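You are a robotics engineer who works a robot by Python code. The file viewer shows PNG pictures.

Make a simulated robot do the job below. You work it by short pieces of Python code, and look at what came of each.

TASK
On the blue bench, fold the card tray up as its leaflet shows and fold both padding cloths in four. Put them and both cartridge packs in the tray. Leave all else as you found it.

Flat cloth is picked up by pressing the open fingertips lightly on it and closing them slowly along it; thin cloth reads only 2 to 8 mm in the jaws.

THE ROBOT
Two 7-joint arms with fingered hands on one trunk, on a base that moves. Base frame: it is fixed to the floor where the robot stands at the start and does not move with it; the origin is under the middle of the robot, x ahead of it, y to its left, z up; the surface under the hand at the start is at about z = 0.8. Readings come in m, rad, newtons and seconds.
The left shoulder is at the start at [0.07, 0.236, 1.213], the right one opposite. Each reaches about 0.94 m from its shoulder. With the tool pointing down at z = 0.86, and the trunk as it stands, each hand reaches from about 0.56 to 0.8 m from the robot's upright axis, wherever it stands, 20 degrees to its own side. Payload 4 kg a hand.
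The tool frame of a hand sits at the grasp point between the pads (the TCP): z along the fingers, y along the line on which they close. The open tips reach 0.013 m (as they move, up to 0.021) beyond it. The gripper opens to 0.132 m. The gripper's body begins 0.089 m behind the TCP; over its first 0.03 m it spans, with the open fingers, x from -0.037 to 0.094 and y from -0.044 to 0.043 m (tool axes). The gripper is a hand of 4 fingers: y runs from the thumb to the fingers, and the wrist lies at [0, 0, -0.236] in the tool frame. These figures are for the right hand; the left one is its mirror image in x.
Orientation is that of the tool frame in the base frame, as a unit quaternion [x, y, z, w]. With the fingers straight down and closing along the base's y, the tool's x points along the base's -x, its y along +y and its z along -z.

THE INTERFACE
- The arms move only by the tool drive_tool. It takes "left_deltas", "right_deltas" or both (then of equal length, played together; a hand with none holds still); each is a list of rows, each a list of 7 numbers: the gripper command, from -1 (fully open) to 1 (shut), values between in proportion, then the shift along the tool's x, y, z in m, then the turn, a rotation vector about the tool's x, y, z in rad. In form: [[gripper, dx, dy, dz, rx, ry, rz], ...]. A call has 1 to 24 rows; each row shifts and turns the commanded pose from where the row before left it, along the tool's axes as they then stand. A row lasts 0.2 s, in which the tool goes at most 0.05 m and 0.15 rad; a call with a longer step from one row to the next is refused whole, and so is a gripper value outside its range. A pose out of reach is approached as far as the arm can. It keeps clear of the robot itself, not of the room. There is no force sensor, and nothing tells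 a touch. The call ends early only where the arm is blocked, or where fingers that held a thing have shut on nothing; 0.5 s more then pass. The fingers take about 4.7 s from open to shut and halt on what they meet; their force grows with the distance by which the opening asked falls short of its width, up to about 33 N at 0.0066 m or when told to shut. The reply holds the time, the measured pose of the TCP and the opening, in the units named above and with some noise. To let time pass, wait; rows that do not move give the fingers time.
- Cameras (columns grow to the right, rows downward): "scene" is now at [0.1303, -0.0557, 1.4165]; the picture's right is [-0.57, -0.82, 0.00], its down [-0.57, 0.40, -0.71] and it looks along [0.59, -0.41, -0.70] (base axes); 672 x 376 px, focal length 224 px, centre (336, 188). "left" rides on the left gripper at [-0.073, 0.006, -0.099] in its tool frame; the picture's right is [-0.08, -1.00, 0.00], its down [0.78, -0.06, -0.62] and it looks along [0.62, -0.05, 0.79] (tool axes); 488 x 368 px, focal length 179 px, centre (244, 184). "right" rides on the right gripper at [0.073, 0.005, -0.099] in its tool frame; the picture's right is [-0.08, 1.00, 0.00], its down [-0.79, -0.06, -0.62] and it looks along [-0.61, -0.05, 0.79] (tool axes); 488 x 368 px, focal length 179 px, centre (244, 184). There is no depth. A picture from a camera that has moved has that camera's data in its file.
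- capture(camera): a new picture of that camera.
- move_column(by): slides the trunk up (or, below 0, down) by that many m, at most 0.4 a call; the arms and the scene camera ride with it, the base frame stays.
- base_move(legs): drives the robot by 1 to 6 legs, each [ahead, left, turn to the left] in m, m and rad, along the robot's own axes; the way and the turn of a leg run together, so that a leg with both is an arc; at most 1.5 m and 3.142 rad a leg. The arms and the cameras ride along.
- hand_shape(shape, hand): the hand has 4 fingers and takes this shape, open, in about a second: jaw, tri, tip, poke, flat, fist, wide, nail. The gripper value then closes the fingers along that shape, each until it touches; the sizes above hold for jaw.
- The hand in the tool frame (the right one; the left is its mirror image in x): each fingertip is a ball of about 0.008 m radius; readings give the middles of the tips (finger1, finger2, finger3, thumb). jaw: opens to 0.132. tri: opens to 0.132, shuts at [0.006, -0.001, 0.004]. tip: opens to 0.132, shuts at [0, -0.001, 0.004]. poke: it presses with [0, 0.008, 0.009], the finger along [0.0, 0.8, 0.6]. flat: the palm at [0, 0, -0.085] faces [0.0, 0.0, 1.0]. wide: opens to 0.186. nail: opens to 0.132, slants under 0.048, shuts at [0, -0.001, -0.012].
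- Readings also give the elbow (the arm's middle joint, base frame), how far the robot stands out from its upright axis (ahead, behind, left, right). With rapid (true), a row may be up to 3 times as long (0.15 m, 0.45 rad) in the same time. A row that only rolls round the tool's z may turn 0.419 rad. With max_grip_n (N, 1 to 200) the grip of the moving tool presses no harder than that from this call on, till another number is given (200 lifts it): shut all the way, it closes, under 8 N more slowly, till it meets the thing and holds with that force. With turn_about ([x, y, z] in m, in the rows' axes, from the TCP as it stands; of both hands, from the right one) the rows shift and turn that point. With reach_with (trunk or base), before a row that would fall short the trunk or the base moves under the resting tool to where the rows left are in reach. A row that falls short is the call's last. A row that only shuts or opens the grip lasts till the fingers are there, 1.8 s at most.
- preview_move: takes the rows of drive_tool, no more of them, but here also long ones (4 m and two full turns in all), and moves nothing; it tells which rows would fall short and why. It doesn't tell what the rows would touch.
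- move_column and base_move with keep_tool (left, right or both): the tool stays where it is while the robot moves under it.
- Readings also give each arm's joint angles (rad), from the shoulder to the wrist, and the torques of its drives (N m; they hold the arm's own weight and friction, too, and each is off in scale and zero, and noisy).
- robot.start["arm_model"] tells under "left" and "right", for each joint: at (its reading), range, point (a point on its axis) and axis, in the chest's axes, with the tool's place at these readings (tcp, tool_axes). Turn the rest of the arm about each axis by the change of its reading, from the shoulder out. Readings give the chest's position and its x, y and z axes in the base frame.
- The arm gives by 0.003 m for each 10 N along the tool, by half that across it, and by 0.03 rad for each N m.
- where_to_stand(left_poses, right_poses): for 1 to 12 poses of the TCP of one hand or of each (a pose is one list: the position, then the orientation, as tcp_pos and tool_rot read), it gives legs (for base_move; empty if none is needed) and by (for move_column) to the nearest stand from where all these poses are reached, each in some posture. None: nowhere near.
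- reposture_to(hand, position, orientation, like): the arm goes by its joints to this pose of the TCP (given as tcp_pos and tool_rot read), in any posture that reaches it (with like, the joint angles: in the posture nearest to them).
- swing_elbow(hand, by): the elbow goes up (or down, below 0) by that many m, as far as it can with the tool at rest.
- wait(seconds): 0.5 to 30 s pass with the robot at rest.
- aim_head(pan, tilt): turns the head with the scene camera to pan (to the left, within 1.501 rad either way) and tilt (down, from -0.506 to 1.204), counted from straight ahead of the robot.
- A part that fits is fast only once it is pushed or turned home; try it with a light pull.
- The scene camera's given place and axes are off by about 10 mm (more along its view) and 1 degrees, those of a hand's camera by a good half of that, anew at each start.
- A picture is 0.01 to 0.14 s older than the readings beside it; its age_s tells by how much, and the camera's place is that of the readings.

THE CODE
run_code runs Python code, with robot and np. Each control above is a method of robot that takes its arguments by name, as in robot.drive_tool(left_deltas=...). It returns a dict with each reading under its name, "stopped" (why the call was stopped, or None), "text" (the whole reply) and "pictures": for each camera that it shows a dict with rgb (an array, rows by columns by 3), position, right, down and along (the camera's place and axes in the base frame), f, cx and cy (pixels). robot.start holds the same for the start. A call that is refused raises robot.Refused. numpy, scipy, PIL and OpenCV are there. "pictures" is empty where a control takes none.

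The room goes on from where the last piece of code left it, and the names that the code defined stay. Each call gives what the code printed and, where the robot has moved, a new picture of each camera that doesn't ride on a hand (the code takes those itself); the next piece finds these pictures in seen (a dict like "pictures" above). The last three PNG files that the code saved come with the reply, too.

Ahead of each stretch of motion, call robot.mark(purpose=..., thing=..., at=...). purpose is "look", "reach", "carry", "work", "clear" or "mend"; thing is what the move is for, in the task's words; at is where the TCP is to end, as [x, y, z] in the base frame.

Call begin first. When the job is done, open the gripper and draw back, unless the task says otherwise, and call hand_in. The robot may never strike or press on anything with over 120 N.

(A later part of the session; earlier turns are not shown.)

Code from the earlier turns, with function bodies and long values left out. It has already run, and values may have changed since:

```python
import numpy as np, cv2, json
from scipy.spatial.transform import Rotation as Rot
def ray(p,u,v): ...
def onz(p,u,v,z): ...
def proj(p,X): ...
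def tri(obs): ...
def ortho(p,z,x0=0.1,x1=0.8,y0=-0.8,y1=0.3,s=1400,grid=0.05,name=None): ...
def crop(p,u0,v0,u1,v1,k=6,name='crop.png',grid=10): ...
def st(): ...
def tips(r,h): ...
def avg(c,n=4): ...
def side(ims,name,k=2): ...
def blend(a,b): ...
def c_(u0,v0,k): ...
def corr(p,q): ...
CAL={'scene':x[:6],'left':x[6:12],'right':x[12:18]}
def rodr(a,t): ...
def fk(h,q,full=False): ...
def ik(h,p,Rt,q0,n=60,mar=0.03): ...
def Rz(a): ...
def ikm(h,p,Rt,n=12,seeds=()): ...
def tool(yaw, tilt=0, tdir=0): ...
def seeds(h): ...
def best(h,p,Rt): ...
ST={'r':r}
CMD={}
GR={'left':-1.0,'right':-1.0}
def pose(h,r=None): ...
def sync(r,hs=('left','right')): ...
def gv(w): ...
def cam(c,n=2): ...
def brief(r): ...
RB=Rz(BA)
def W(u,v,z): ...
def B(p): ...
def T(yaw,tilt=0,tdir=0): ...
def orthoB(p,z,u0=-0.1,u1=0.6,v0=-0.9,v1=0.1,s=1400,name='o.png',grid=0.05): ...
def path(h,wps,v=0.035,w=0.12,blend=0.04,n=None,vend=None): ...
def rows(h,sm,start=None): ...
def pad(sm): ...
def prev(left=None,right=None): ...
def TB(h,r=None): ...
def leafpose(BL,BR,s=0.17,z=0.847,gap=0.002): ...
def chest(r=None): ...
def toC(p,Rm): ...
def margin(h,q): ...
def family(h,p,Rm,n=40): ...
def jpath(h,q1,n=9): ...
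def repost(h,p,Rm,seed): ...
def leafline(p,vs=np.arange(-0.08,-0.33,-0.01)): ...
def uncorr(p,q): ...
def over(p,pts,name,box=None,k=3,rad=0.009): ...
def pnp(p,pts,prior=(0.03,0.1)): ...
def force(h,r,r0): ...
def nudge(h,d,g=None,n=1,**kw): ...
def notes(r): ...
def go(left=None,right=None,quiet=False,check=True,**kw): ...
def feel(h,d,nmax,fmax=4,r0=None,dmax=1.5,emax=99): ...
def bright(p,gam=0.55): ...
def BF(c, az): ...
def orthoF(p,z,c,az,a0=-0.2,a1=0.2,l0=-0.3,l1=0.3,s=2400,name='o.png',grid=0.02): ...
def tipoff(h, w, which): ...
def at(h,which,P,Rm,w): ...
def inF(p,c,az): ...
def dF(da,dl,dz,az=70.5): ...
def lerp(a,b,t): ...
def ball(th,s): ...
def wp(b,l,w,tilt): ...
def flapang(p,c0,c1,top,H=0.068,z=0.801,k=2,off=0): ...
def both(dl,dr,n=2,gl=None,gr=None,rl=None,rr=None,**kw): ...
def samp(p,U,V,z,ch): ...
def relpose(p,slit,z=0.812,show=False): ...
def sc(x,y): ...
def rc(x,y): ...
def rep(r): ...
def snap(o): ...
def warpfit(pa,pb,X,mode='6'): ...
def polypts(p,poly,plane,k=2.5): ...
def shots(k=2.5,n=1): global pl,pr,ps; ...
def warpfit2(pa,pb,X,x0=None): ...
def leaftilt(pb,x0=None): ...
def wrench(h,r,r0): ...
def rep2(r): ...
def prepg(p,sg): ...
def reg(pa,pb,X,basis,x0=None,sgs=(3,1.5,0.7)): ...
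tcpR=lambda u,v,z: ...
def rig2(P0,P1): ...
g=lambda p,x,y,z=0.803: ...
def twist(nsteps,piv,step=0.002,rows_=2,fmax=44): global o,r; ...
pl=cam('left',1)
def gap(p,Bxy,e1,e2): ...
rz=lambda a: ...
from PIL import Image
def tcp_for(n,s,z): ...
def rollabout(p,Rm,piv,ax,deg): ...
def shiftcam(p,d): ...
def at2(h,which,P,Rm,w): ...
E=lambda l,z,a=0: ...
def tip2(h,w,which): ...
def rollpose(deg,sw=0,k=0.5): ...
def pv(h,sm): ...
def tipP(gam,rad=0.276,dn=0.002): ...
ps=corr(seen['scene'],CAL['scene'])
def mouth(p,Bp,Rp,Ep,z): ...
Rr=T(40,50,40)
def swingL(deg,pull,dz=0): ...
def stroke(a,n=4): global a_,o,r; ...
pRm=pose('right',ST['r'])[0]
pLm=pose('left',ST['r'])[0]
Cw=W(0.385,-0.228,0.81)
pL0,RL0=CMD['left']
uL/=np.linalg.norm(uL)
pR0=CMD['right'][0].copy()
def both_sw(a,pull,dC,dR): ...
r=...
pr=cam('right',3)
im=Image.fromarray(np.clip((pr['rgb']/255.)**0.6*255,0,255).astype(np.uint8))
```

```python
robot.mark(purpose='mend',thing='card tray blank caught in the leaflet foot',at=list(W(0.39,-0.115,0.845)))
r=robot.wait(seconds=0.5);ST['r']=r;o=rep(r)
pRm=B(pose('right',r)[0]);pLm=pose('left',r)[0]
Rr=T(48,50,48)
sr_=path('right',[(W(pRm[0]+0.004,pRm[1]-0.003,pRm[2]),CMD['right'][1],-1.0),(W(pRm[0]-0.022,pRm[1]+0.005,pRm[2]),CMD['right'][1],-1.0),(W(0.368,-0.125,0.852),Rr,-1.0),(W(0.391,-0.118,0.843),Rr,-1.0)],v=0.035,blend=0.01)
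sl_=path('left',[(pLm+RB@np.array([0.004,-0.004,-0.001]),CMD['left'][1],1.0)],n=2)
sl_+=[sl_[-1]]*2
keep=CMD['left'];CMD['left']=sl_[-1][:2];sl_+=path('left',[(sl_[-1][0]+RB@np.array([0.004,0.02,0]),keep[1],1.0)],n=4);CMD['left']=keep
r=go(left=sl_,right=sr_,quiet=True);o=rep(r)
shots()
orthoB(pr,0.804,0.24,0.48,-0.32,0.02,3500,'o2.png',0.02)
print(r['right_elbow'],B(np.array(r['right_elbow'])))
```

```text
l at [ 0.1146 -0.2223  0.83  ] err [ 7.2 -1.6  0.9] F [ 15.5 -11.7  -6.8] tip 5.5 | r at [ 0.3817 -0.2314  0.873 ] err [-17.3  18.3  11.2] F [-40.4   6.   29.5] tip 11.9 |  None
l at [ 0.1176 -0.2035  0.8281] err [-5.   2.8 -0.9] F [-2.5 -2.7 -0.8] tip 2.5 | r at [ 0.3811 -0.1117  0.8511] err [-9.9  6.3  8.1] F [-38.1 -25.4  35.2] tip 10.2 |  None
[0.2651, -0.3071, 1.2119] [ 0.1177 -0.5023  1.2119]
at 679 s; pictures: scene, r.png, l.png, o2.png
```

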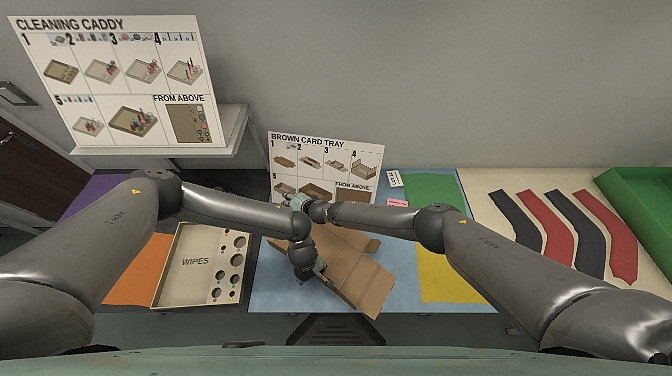

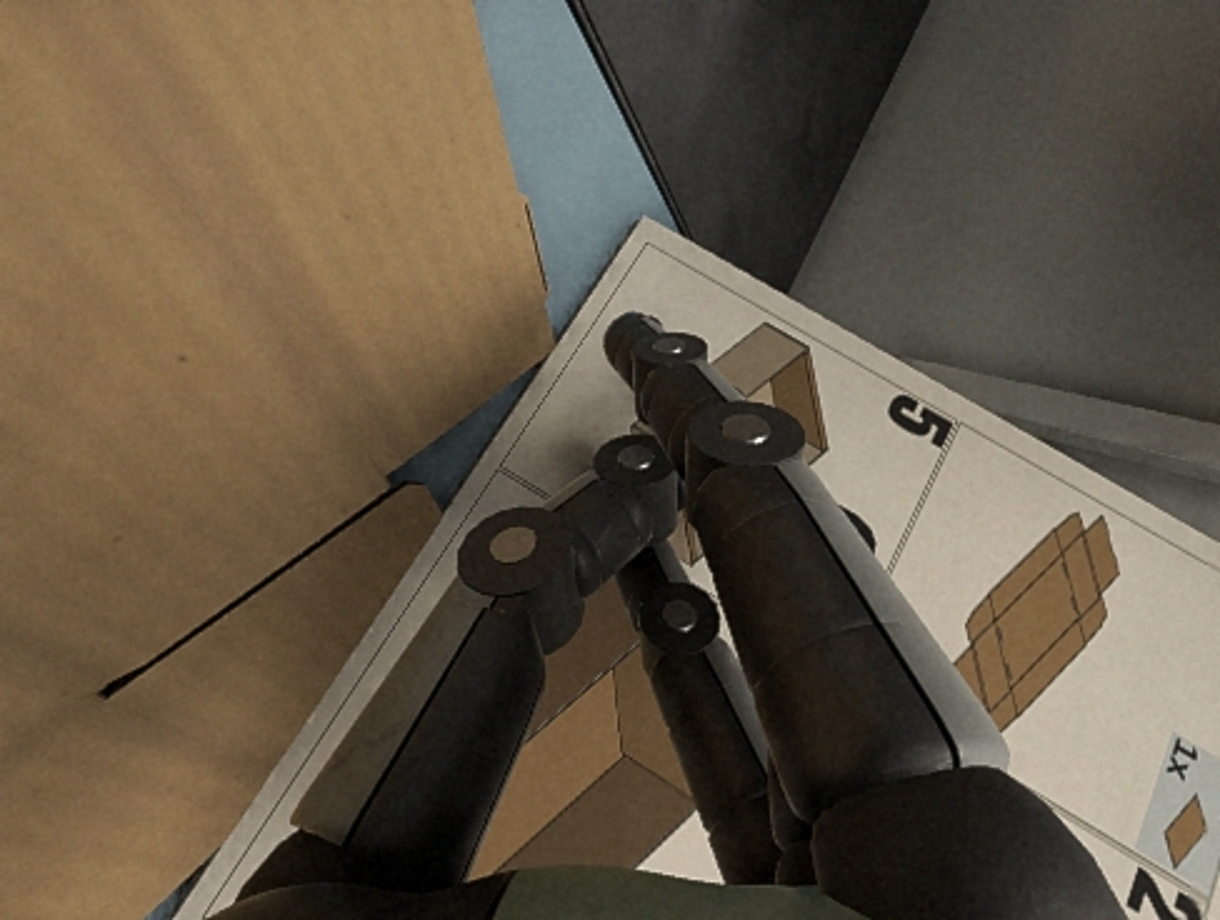

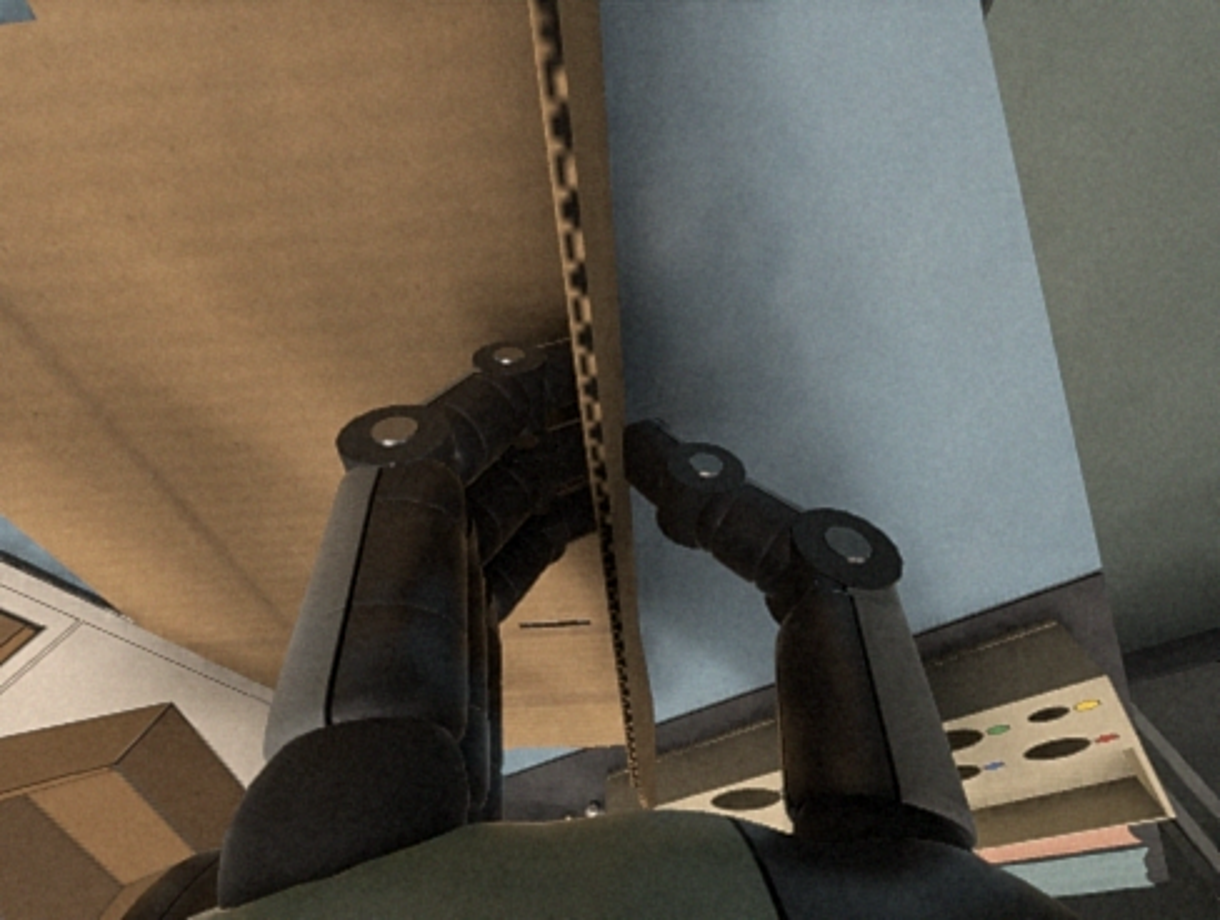

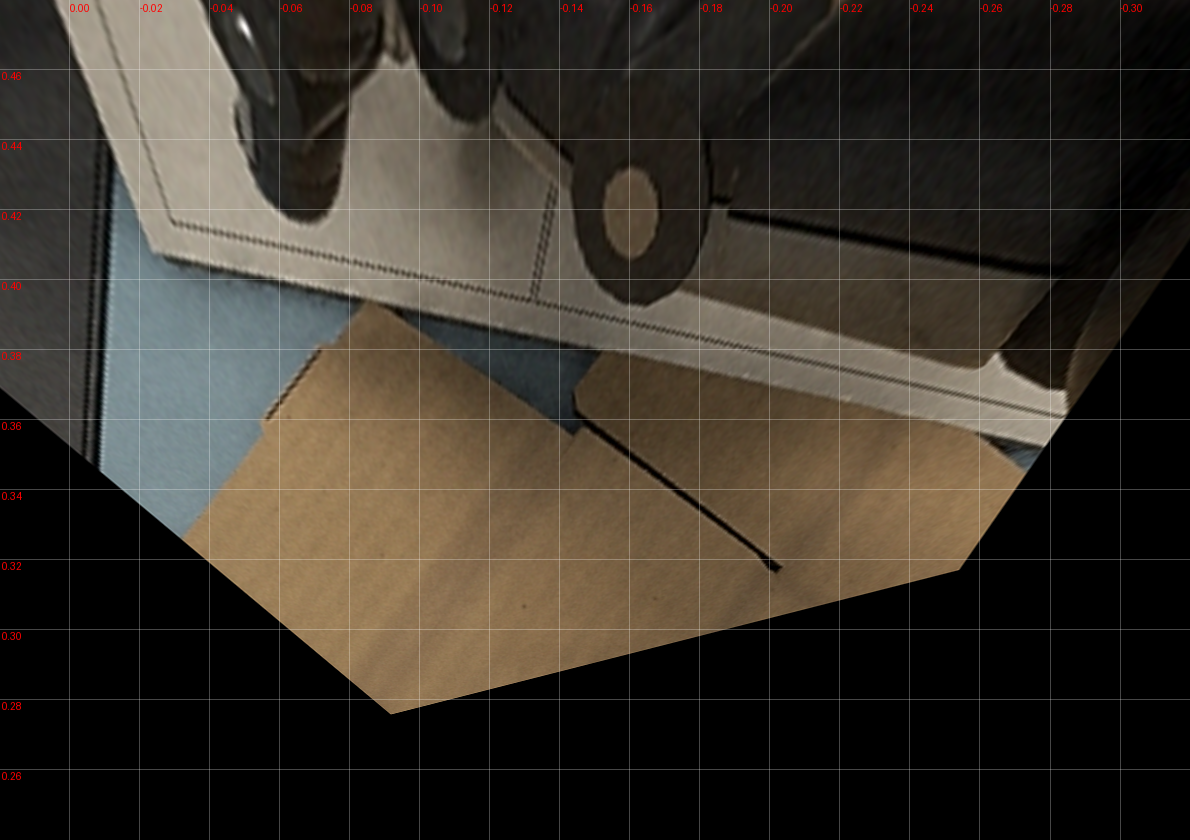

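```python
rl0=ST['r']
robot.mark(purpose='mend',thing='card tray blank caught in the leaflet foot',at=list(W(0.115,-0.31,0.828)))
Cw=W(0.375,-0.232,0.81)
pL0,RL0=CMD['left'];uL=(pL0-Cw);uL[2]=0;uL/=np.linalg.norm(uL)
pull=0.016
for a in (4,8,12,16):
    r=go(left=path('left',[swingL(a,pull)],n=2),quiet=True,check=False);o=rep(r);a_=a
    u_=Rot.from_rotvec([0,0,np.radians(a)]).as_matrix()@uL
    er=-(pose('left',r)[0]-CMD['left'][0])@u_
    pull+=np.clip(0.011-er,-0.002,0.007);print('  radial err %.1f pull %.3f'%(er*1000,pull))
    if np.linalg.norm(pose('right',r)[0]-CMD['right'][0])>0.027:break
shots()
orthoB(pr,0.804,0.24,0.48,-0.32,0.02,3500,'o2.png',0.02)
```

```text
l at [ 0.1129 -0.2171  0.828 ] err [ 7.5  6.5 -1. ] F [15.8  5.8 -2.2] tip 1.6 | r at [ 0.3824 -0.1116  0.8501] err [-8.6  6.4  7.1] F [-42.2 -29.9  39.4] tip 8.3 |  None
  radial err 7.3 pull 0.020
l at [ 0.1086 -0.2361  0.8276] err [ 6.8  6.4 -1.4] F [15.1  6.1 -1.8] tip 1.6 | r at [ 0.3814 -0.111   0.849 ] err [-9.6  7.   6. ] F [-40.7 -27.6  36.9] tip 9.7 |  None
  radial err 7.0 pull 0.024
l at [ 0.1045 -0.256   0.8275] err [ 5.3  5.9 -1.5] F [13.3  6.2 -1.8] tip 1.7 | r at [ 0.3823 -0.1117  0.8491] err [-8.7  6.3  6.1] F [-37.1 -25.2  33.7] tip 10.2 |  None
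  radial err 5.9 pull 0.029
l at [ 0.1012 -0.2759  0.8282] err [ 4.2  6.1 -0.8] F [12.8  6.8 -2.7] tip 1.7 | r at [ 0.383  -0.1124  0.8491] err [-8.   5.6  6.1] F [-41.7 -31.   40.1] tip 7.7 |  None
  radial err 5.2 pull 0.035
at 683 s; pictures: scene, r.png, l.png, o2.png
```

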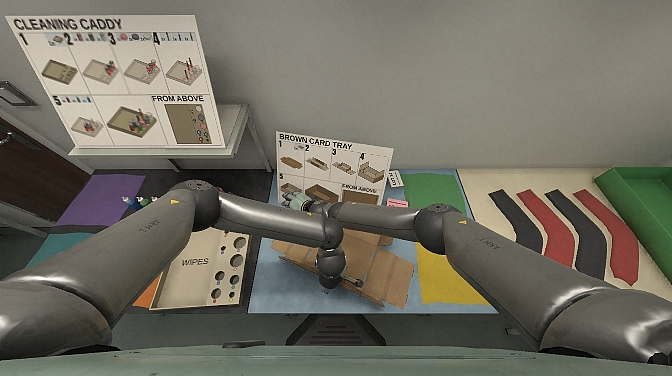

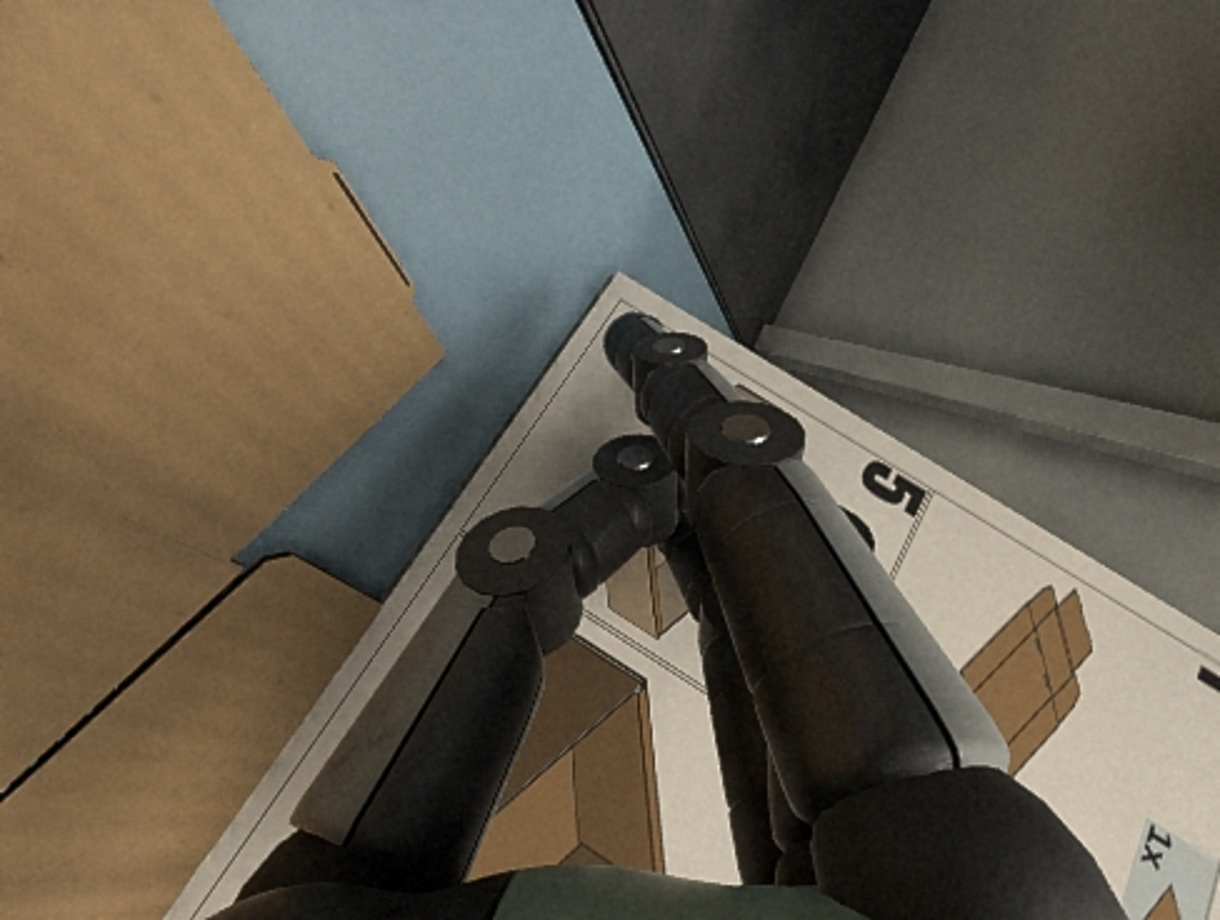

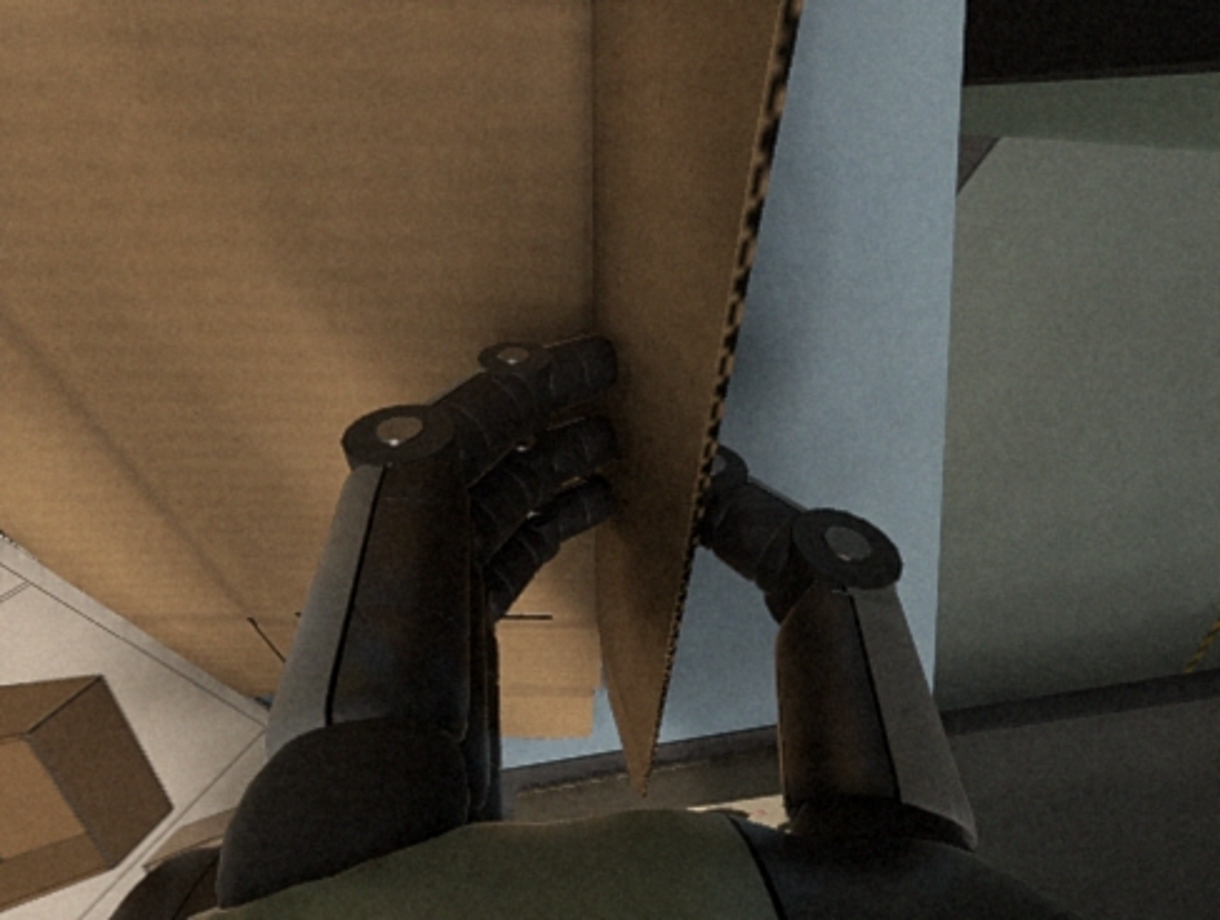

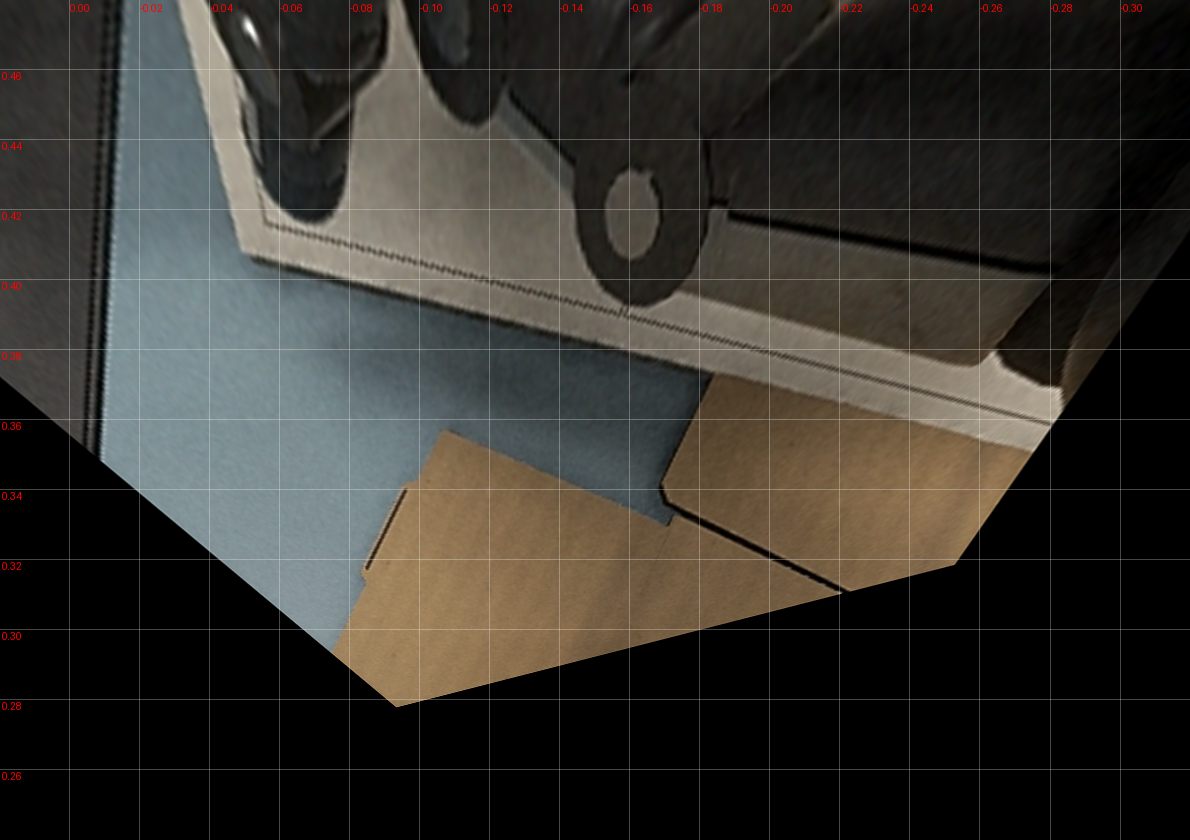

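```python
robot.mark(purpose='mend',thing='card tray blank, near wall and left flap',at=list(W(0.075,-0.346,0.83)))
pLm=pose('left',ST['r'])[0];pRm=B(pose('right',ST['r'])[0])
sl_=path('left',[(pLm+RB@np.array([0.008,-0.002,0.0]),CMD['left'][1],1.0)],n=2)
sr_=path('right',[(W(pRm[0]-0.02,pRm[1]-0.004,pRm[2]+0.01),CMD['right'][1],-1.0),(W(0.32,-0.28,0.94),T(35,35,40),-1.0),(W(0.16,-0.47,0.95),T(-15,8,0),-1.0)],v=0.045,w=0.14,blend=0.03)
r=go(left=sl_,right=sr_,quiet=True);o=rep(r)
r=robot.hand_shape(shape='jaw',hand='right');ST['r']=r;GR['right']=-1.0
ps=corr(cam('scene',1),np.zeros(6)) if False else cam('scene',1)
orthoB(ps,0.807,-0.05,0.6,-0.65,0.25,1300,'o.png')
shots()
```

```text
Traceback (most recent call last):
  File "code163", line 5, in <module>
    r=go(left=sl_,right=sr_,quiet=True);o=rep(r)
  File "code30", line 9, in go
    raise RuntimeError('preview: '+pv['text'])
RuntimeError: preview: right hand would fall short: row 3, 4, 5, 6, 7, 8 (row 3: the arm would meet the other arm; short by 0.033 m and 0.052 rad; another posture of the arm reaches the last pose; with reach_with the robot looks for a place from which the rows are in reach)
left fingertips at the last pose, as now bent (base frame): [[0.289, -0.107, 0.821], [0.301, -0.087, 0.822], [0.313, -0.068, 0.822], [0.288, -0.077, 0.825]]
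right fingertips at the last pose, as now bent (base frame): [[0.332, -0.264, 0.939], [0.343, -0.294, 0.941], [0.315, -0.307, 0.937], [0.334, -0.291, 0.959]]
at 683 s; pictures: scene
```

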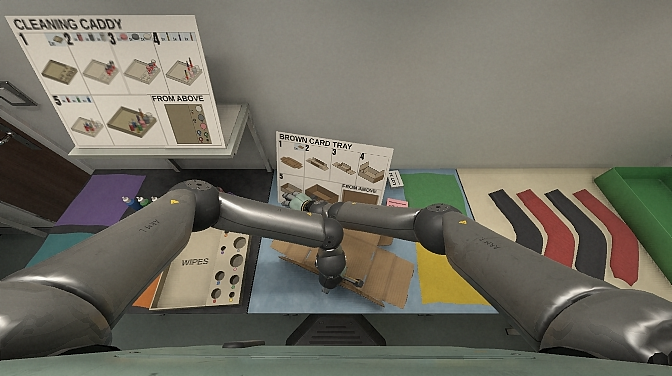

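```python
sr_=path('right',[(W(pRm[0]-0.016,pRm[1]-0.002,pRm[2]+0.004),CMD['right'][1],-1.0),(W(0.335,-0.26,0.885),T(52,48,55),-1.0),(W(0.28,-0.42,0.93),T(35,30,50),-1.0),(W(0.13,-0.50,0.94),T(-10,5,30),-1.0)],v=0.045,w=0.14,blend=0.025)
r=go(left=sl_,right=sr_,quiet=True);o=rep(r)
r=robot.hand_shape(shape='jaw',hand='right');ST['r']=r;GR['right']=-1.0
ps=cam('scene',1)
orthoB(ps,0.807,-0.05,0.6,-0.65,0.25,1300,'o.png')
shots()
```

```text
l at [ 0.1075 -0.2747  0.8267] err [-1.7  3.2 -1.5] F [2.6 1.7 2. ] tip 2.1 | r at [ 0.1299 -0.4983  0.9397] err [-0.1  1.7 -0.3] F [ 0.6  4.5 -0.2] tip 7.7 |  None
at 691 s; pictures: scene, o.png, r.png, l.png
```

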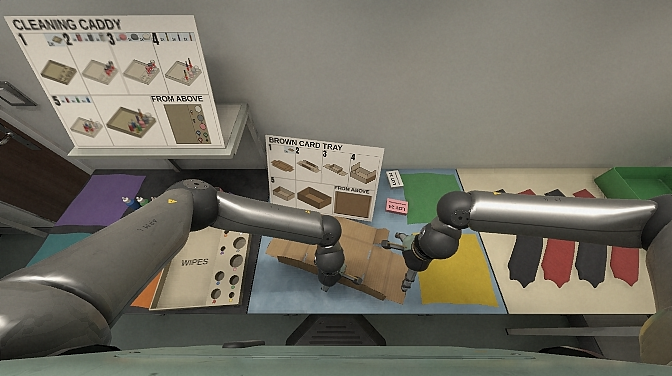

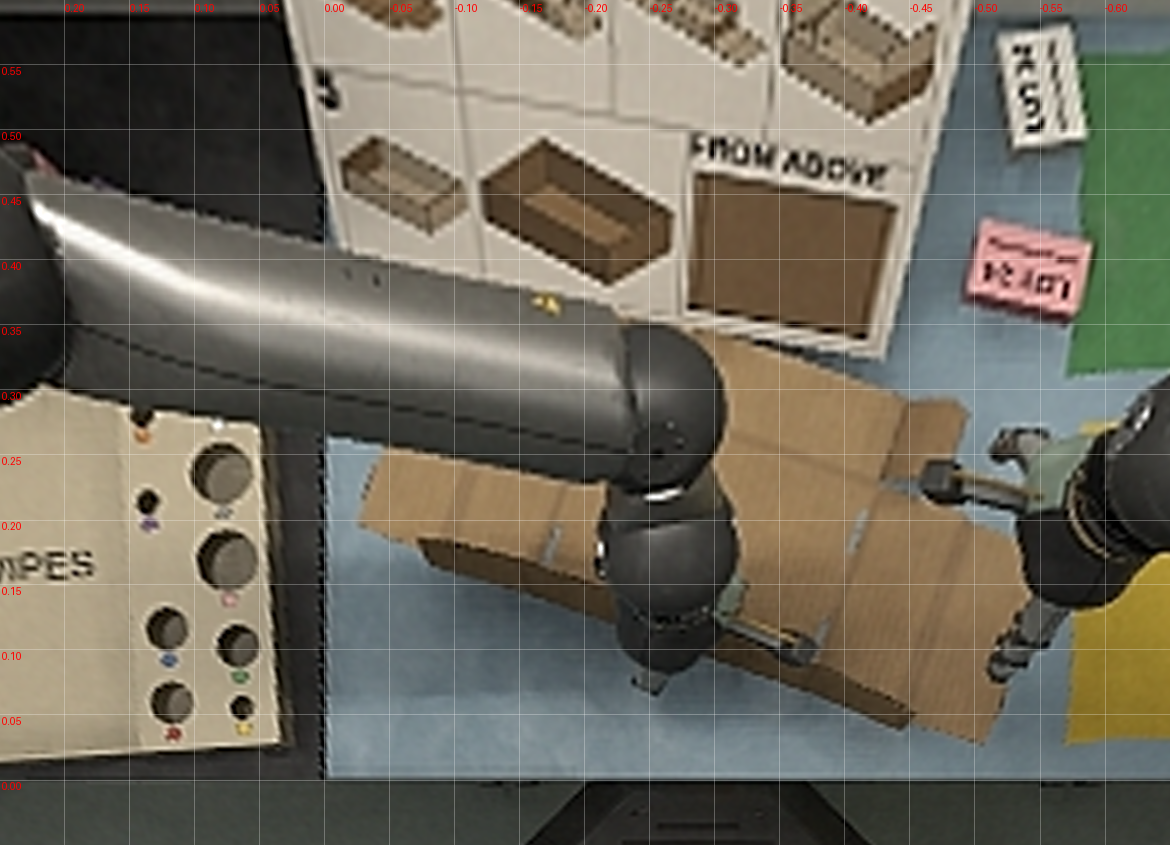

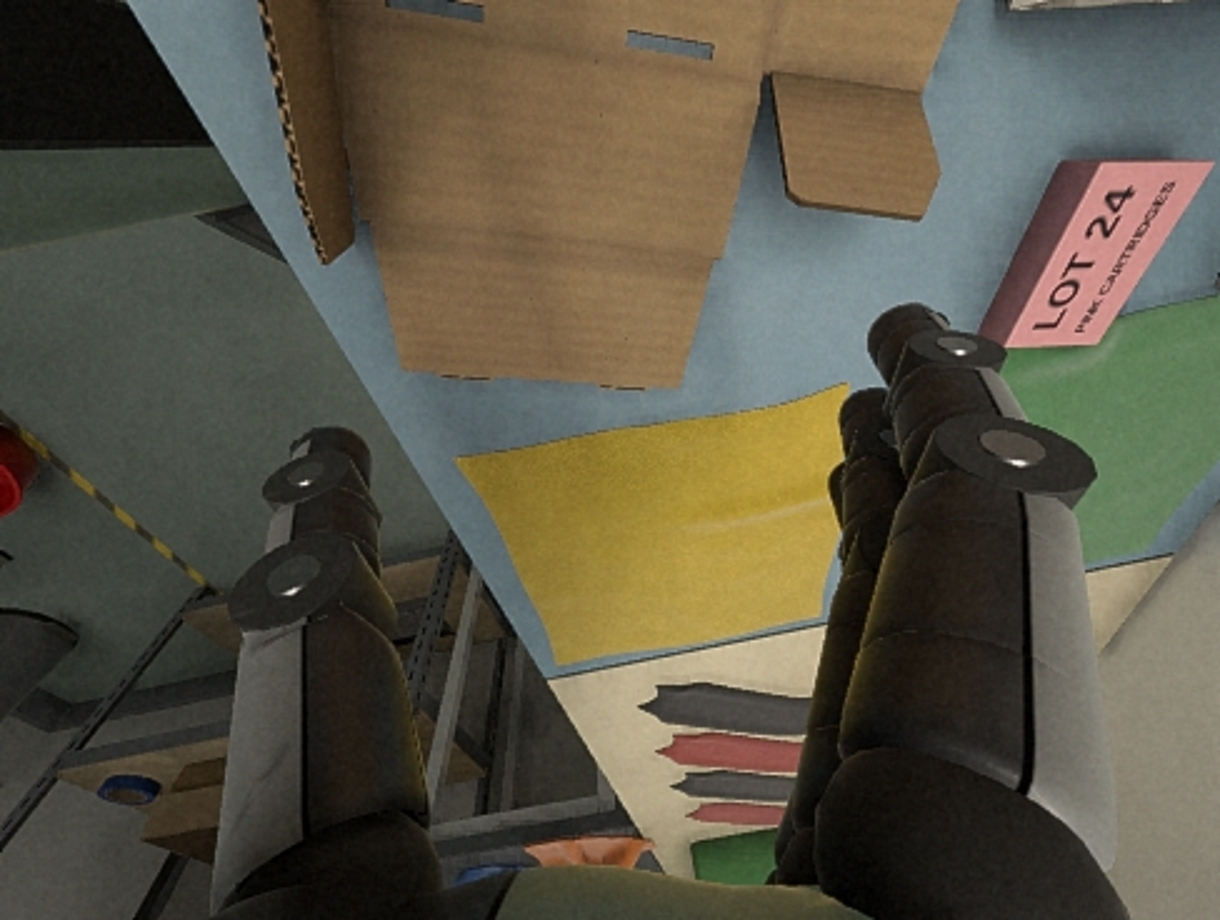

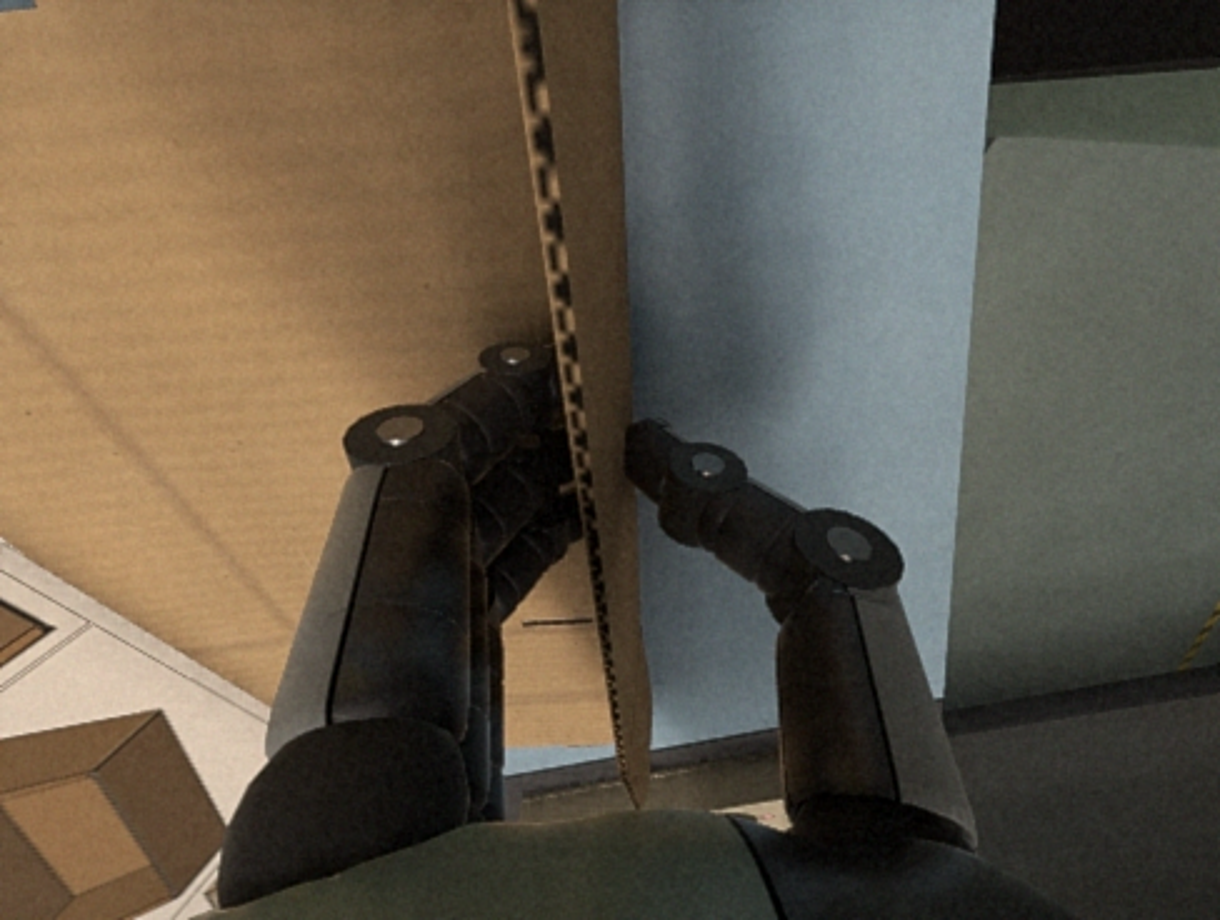

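```python
from PIL import Image
ps=cam('scene',1)
Image.fromarray(ps['rgb']).resize((1680,940),Image.LANCZOS).save('s.png')
shots()
```

```text
at 694 s; pictures: s.png, r.png, l.png
```

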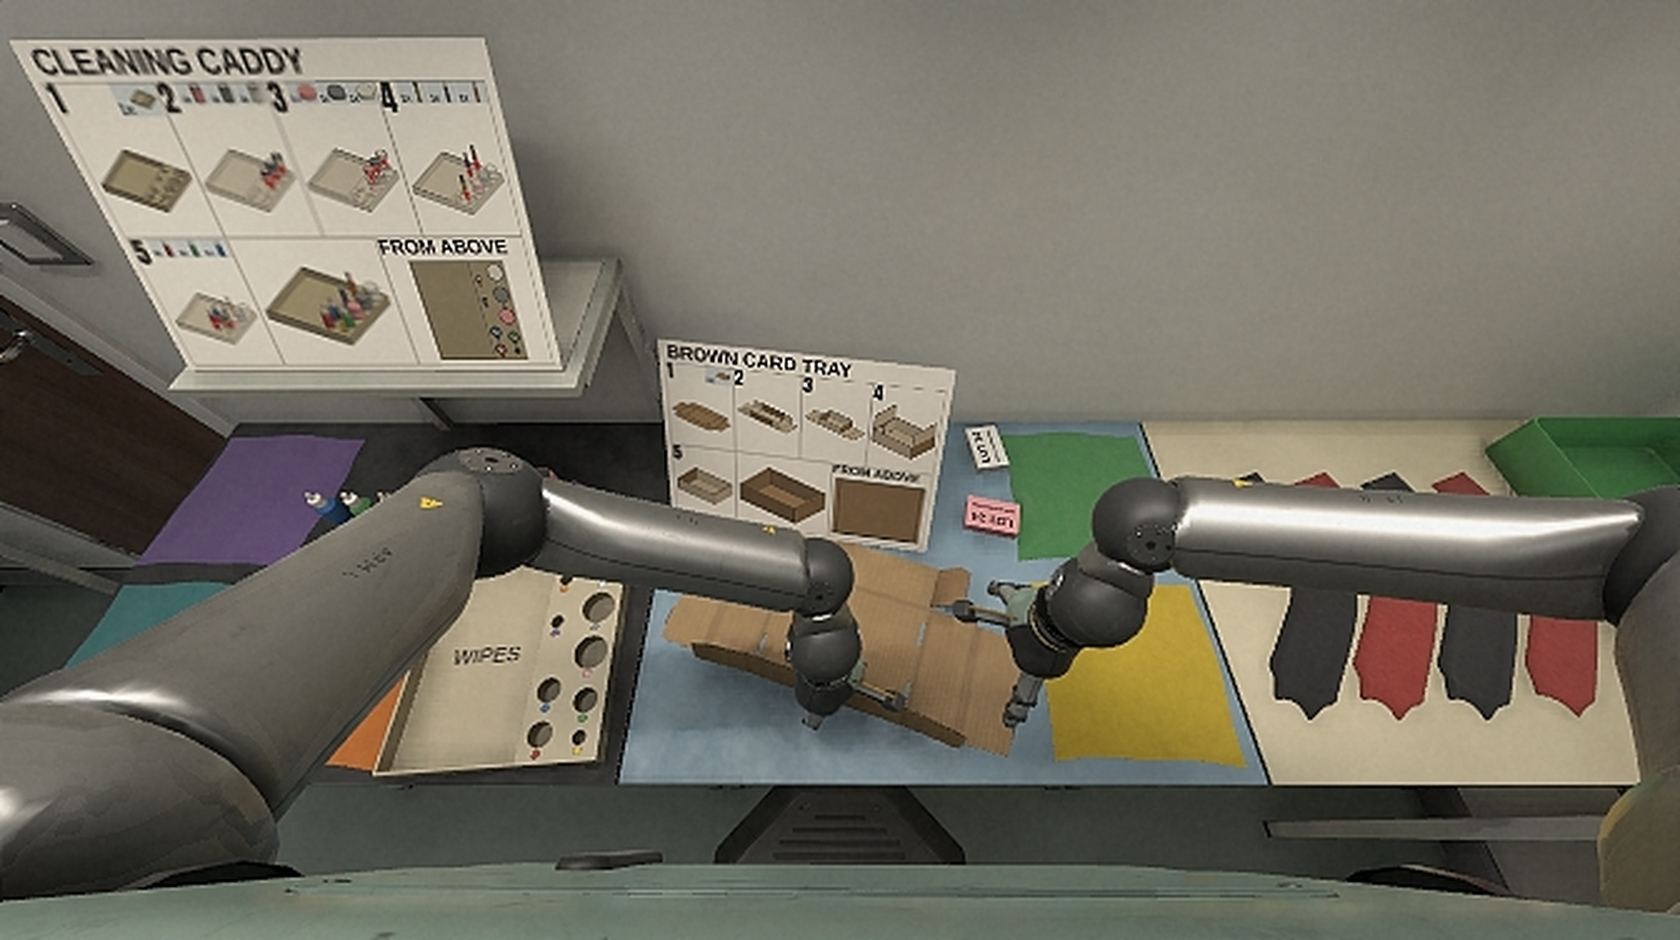

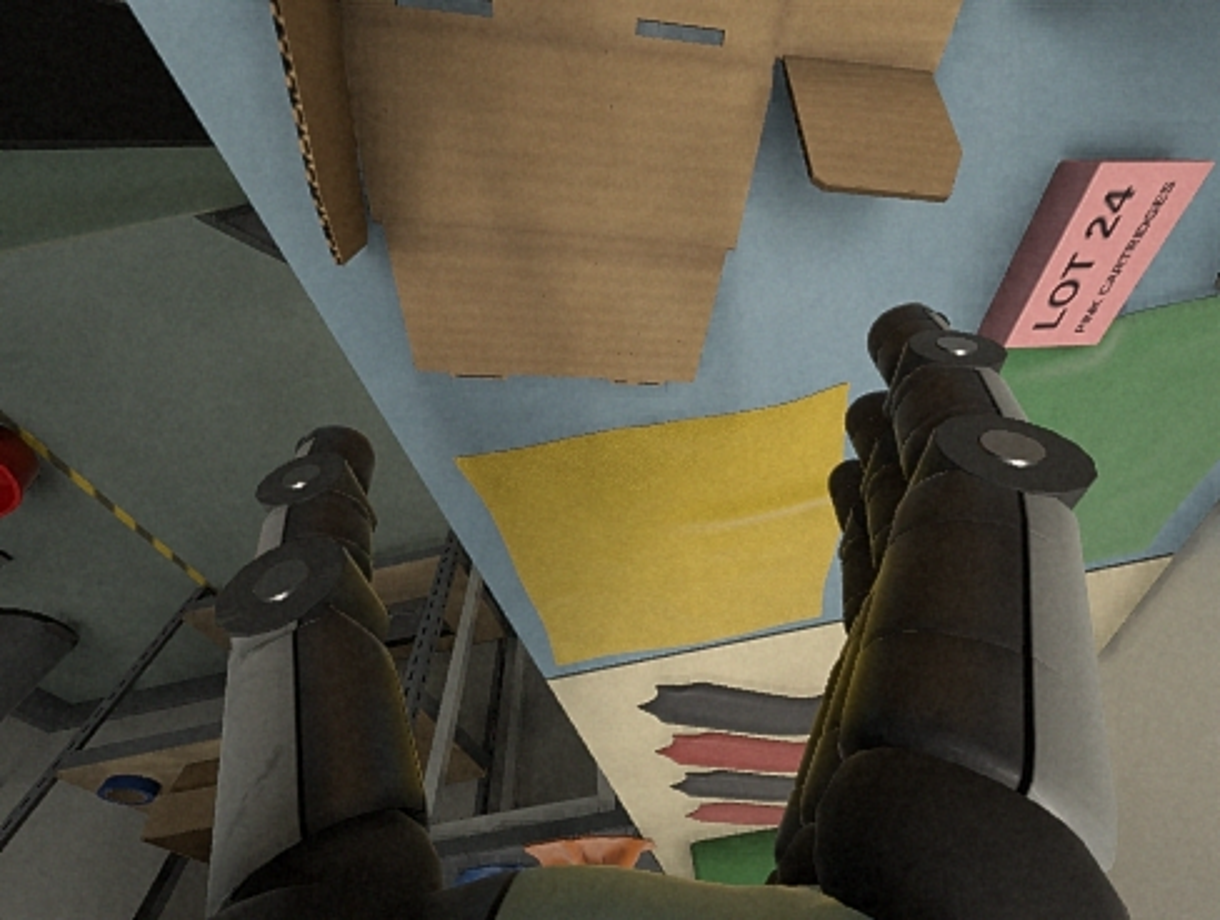

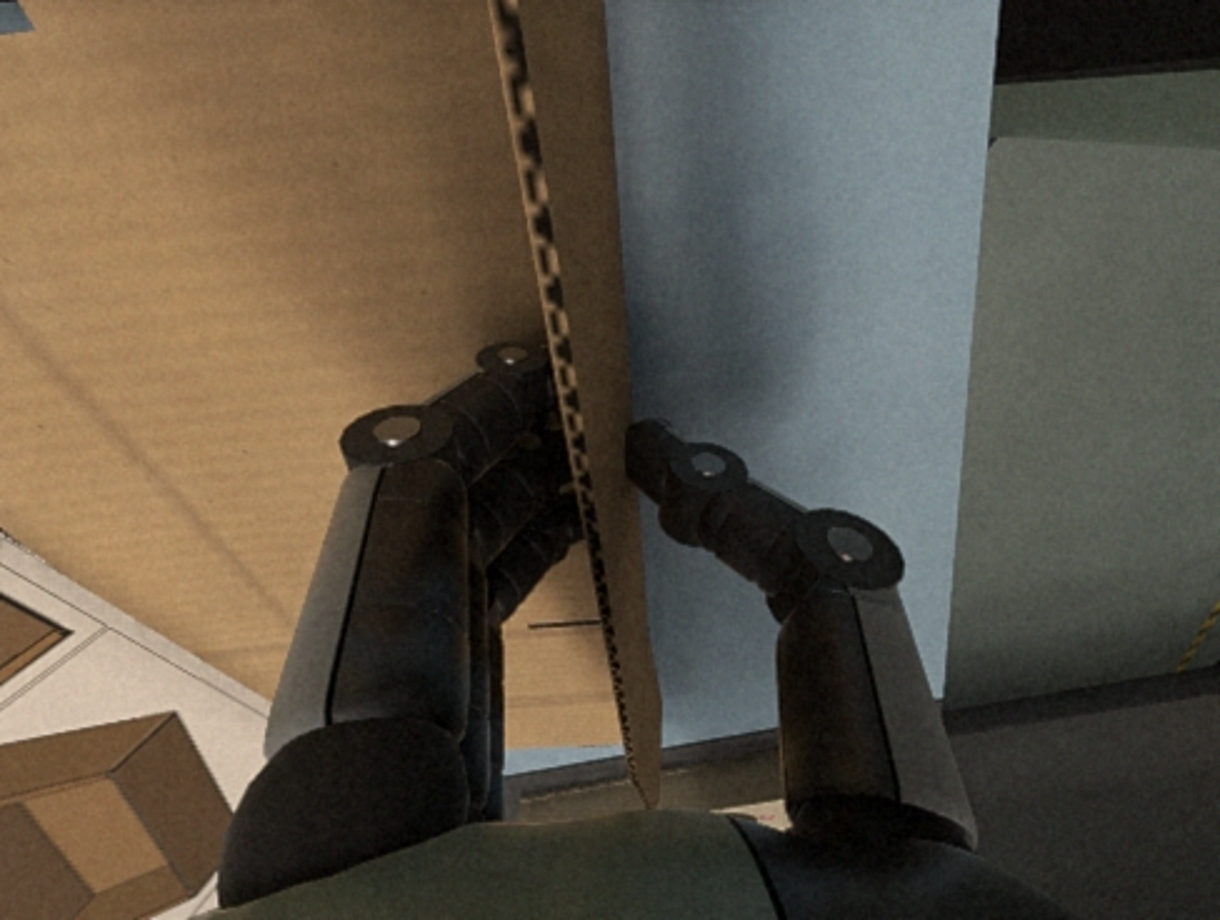

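```python
ps=corr(seen['scene'],CAL['scene']) if False else ps
orthoB(ps,0.803,-0.05,0.65,-0.65,0.25,1400,'o.png',0.05)
print(B(CMD['left'][0]),B(CMD['right'][0]))
print('slots',g(pr,680,32),g(pr,445,5),'flap',g(pr,418,372),g(pr,696,380),g(pr,735,248),g(pr,370,222),g(pr,778,58),g(pr,935,68))
print('left', g(pl,507,747),g(pl,565,625),g(pl,530,625),g(pl,600,623))
```

```text
[ 0.1092 -0.2779  0.8282] [ 0.13 -0.5   0.94]
slots [ 0.1932 -0.4081  0.803 ] [ 0.1091 -0.3784  0.803 ] flap [ 0.0269 -0.5074  0.803 ] [ 0.1765 -0.5579  0.803 ] [ 0.2062 -0.4924  0.803 ] [ 0.043  -0.4347  0.803 ] [ 0.2307 -0.4259  0.803 ] [ 0.2949 -0.4461  0.803 ]
left [ 0.2833 -0.057   0.803 ] [ 0.1804 -0.1738  0.803 ] [ 0.196  -0.1805  0.803 ] [ 0.1641 -0.1687  0.803 ]
at 694 s; pictures: o.png
```

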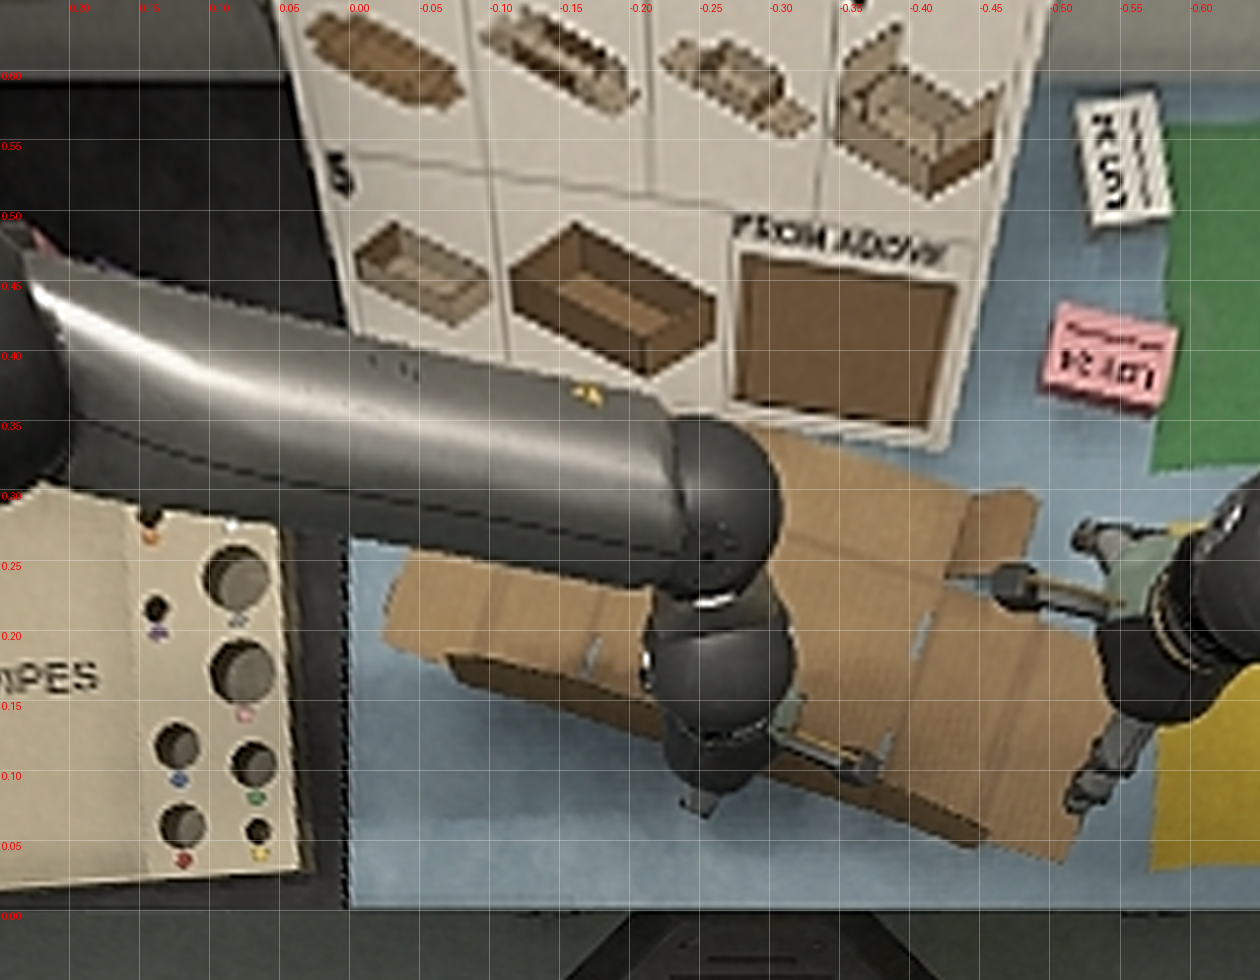

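```python
cB=np.array([0.186,-0.291]);az=71.3;F=BF(cB,az)
RLs=T(az,-30,az)
hl=at('left','f2',F(-0.03,0.285,0.885),RLs,0.07)
p,Rm=CMD['left']
Lp=path('left',[(p+[0,0,0.004],Rm,gv(0.016)),(F(-0.08,0.03,0.905),T(-20),gv(0.04)),(F(-0.06,0.19,0.925),T(20,-12,az),gv(0.06)),hl],v=0.045,w=0.14)
RRs=T(az-90,8,az-90)
Rp=path('right',[(F(-0.088,-0.13,0.905),RRs,gv(0.06)),(F(-0.087,-0.065,0.885),RRs,gv(0.045)),(F(-0.087,-0.05,0.838),RRs,gv(0.025)),(F(-0.087,-0.05,0.836),RRs,1.0)],v=0.04,w=0.14,blend=0.02)
print(len(Lp),len(Rp));print(pv('left',Lp));print(pv('right',Rp))
for i in range(max(len(Lp),len(Rp))):
    a=Lp[min(i,len(Lp)-1)];b=Rp[min(i,len(Rp)-1)]
    ca=a[0]+a[1]@np.array([-0.073,0,-0.099]);cb=b[0]+b[1]@np.array([0.073,0,-0.099])
    print(i,np.round(B(a[0]),3),round(a[2],2),np.round(B(b[0]),3),round(b[2],2),round(np.linalg.norm(ca-cb),3))
```

```text
22 26
every row is in reach
right hand would fall short: row 6, 7, 8, 9, 10, 11, 12, 14, 15, 16, 17, 18, 19 (row 6: joint 5, 7 at its end (1 is at the shoulder); short by 0.008 m and 0.017 rad; the last pose is in reach with the trunk moved by -0.3 m; with reach_with the robot looks for a place from which the rows are in reach)
0 [ 0.109 -0.278  0.829] 0.96 [ 0.127 -0.496  0.939] -0.96 0.152
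1 [ 0.109 -0.278  0.83 ] 0.88 [ 0.122 -0.487  0.936] -0.88 0.142
2 [ 0.109 -0.278  0.831] 0.8 [ 0.117 -0.479  0.933] -0.8 0.133
3 [ 0.11  -0.274  0.839] 0.72 [ 0.112 -0.47   0.931] -0.71 0.119
4 [ 0.113 -0.265  0.855] 0.64 [ 0.107 -0.462  0.928] -0.63 0.102
5 [ 0.115 -0.256  0.871] 0.57 [ 0.102 -0.453  0.926] -0.55 0.085
6 [ 0.117 -0.247  0.886] 0.49 [ 0.096 -0.445  0.923] -0.47 0.071
7 [ 0.12  -0.238  0.902] 0.41 [ 0.091 -0.436  0.92 ] -0.39 0.062
8 [ 0.13  -0.216  0.908] 0.35 [ 0.086 -0.428  0.918] -0.31 0.075
9 [ 0.143 -0.19   0.912] 0.3 [ 0.081 -0.419  0.915] -0.23 0.103
10 [ 0.155 -0.164  0.915] 0.24 [ 0.076 -0.411  0.913] -0.14 0.135
11 [ 0.168 -0.138  0.919] 0.19 [ 0.071 -0.402  0.91 ] -0.06 0.169
12 [ 0.18  -0.112  0.922] 0.13 [ 0.066 -0.394  0.907] 0.02 0.204
13 [ 0.191 -0.091  0.924] 0.09 [ 0.062 -0.383  0.904] 0.1 0.233
14 [ 0.198 -0.084  0.923] 0.07 [ 0.07  -0.362  0.897] 0.18 0.235
15 [ 0.205 -0.077  0.921] 0.04 [ 0.077 -0.34   0.89 ] 0.26 0.237
16 [ 0.211 -0.071  0.919] 0.02 [ 0.083 -0.323  0.881] 0.34 0.244
17 [ 0.218 -0.064  0.917] 0.0 [ 0.084 -0.32   0.868] 0.43 0.263
18 [ 0.224 -0.058  0.915] -0.02 [ 0.086 -0.316  0.856] 0.51 0.282
19 [ 0.231 -0.051  0.913] -0.04 [ 0.087 -0.312  0.843] 0.59 0.3
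20 [ 0.236 -0.047  0.912] -0.05 [ 0.088 -0.31   0.838] 0.67 0.312
21 [ 0.238 -0.044  0.911] -0.06 [ 0.088 -0.31   0.837] 0.75 0.318
22 [ 0.238 -0.044  0.911] -0.06 [ 0.088 -0.31   0.837] 0.83 0.318
23 [ 0.238 -0.044  0.911] -0.06 [ 0.088 -0.31   0.836] 0.91 0.318
24 [ 0.238 -0.044  0.911] -0.06 [ 0.088 -0.31   0.836] 0.97 0.318
25 [ 0.238 -0.044  0.911] -0.06 [ 0.088 -0.31   0.836] 1.0 0.318
at 697 s; pictures: scene
```

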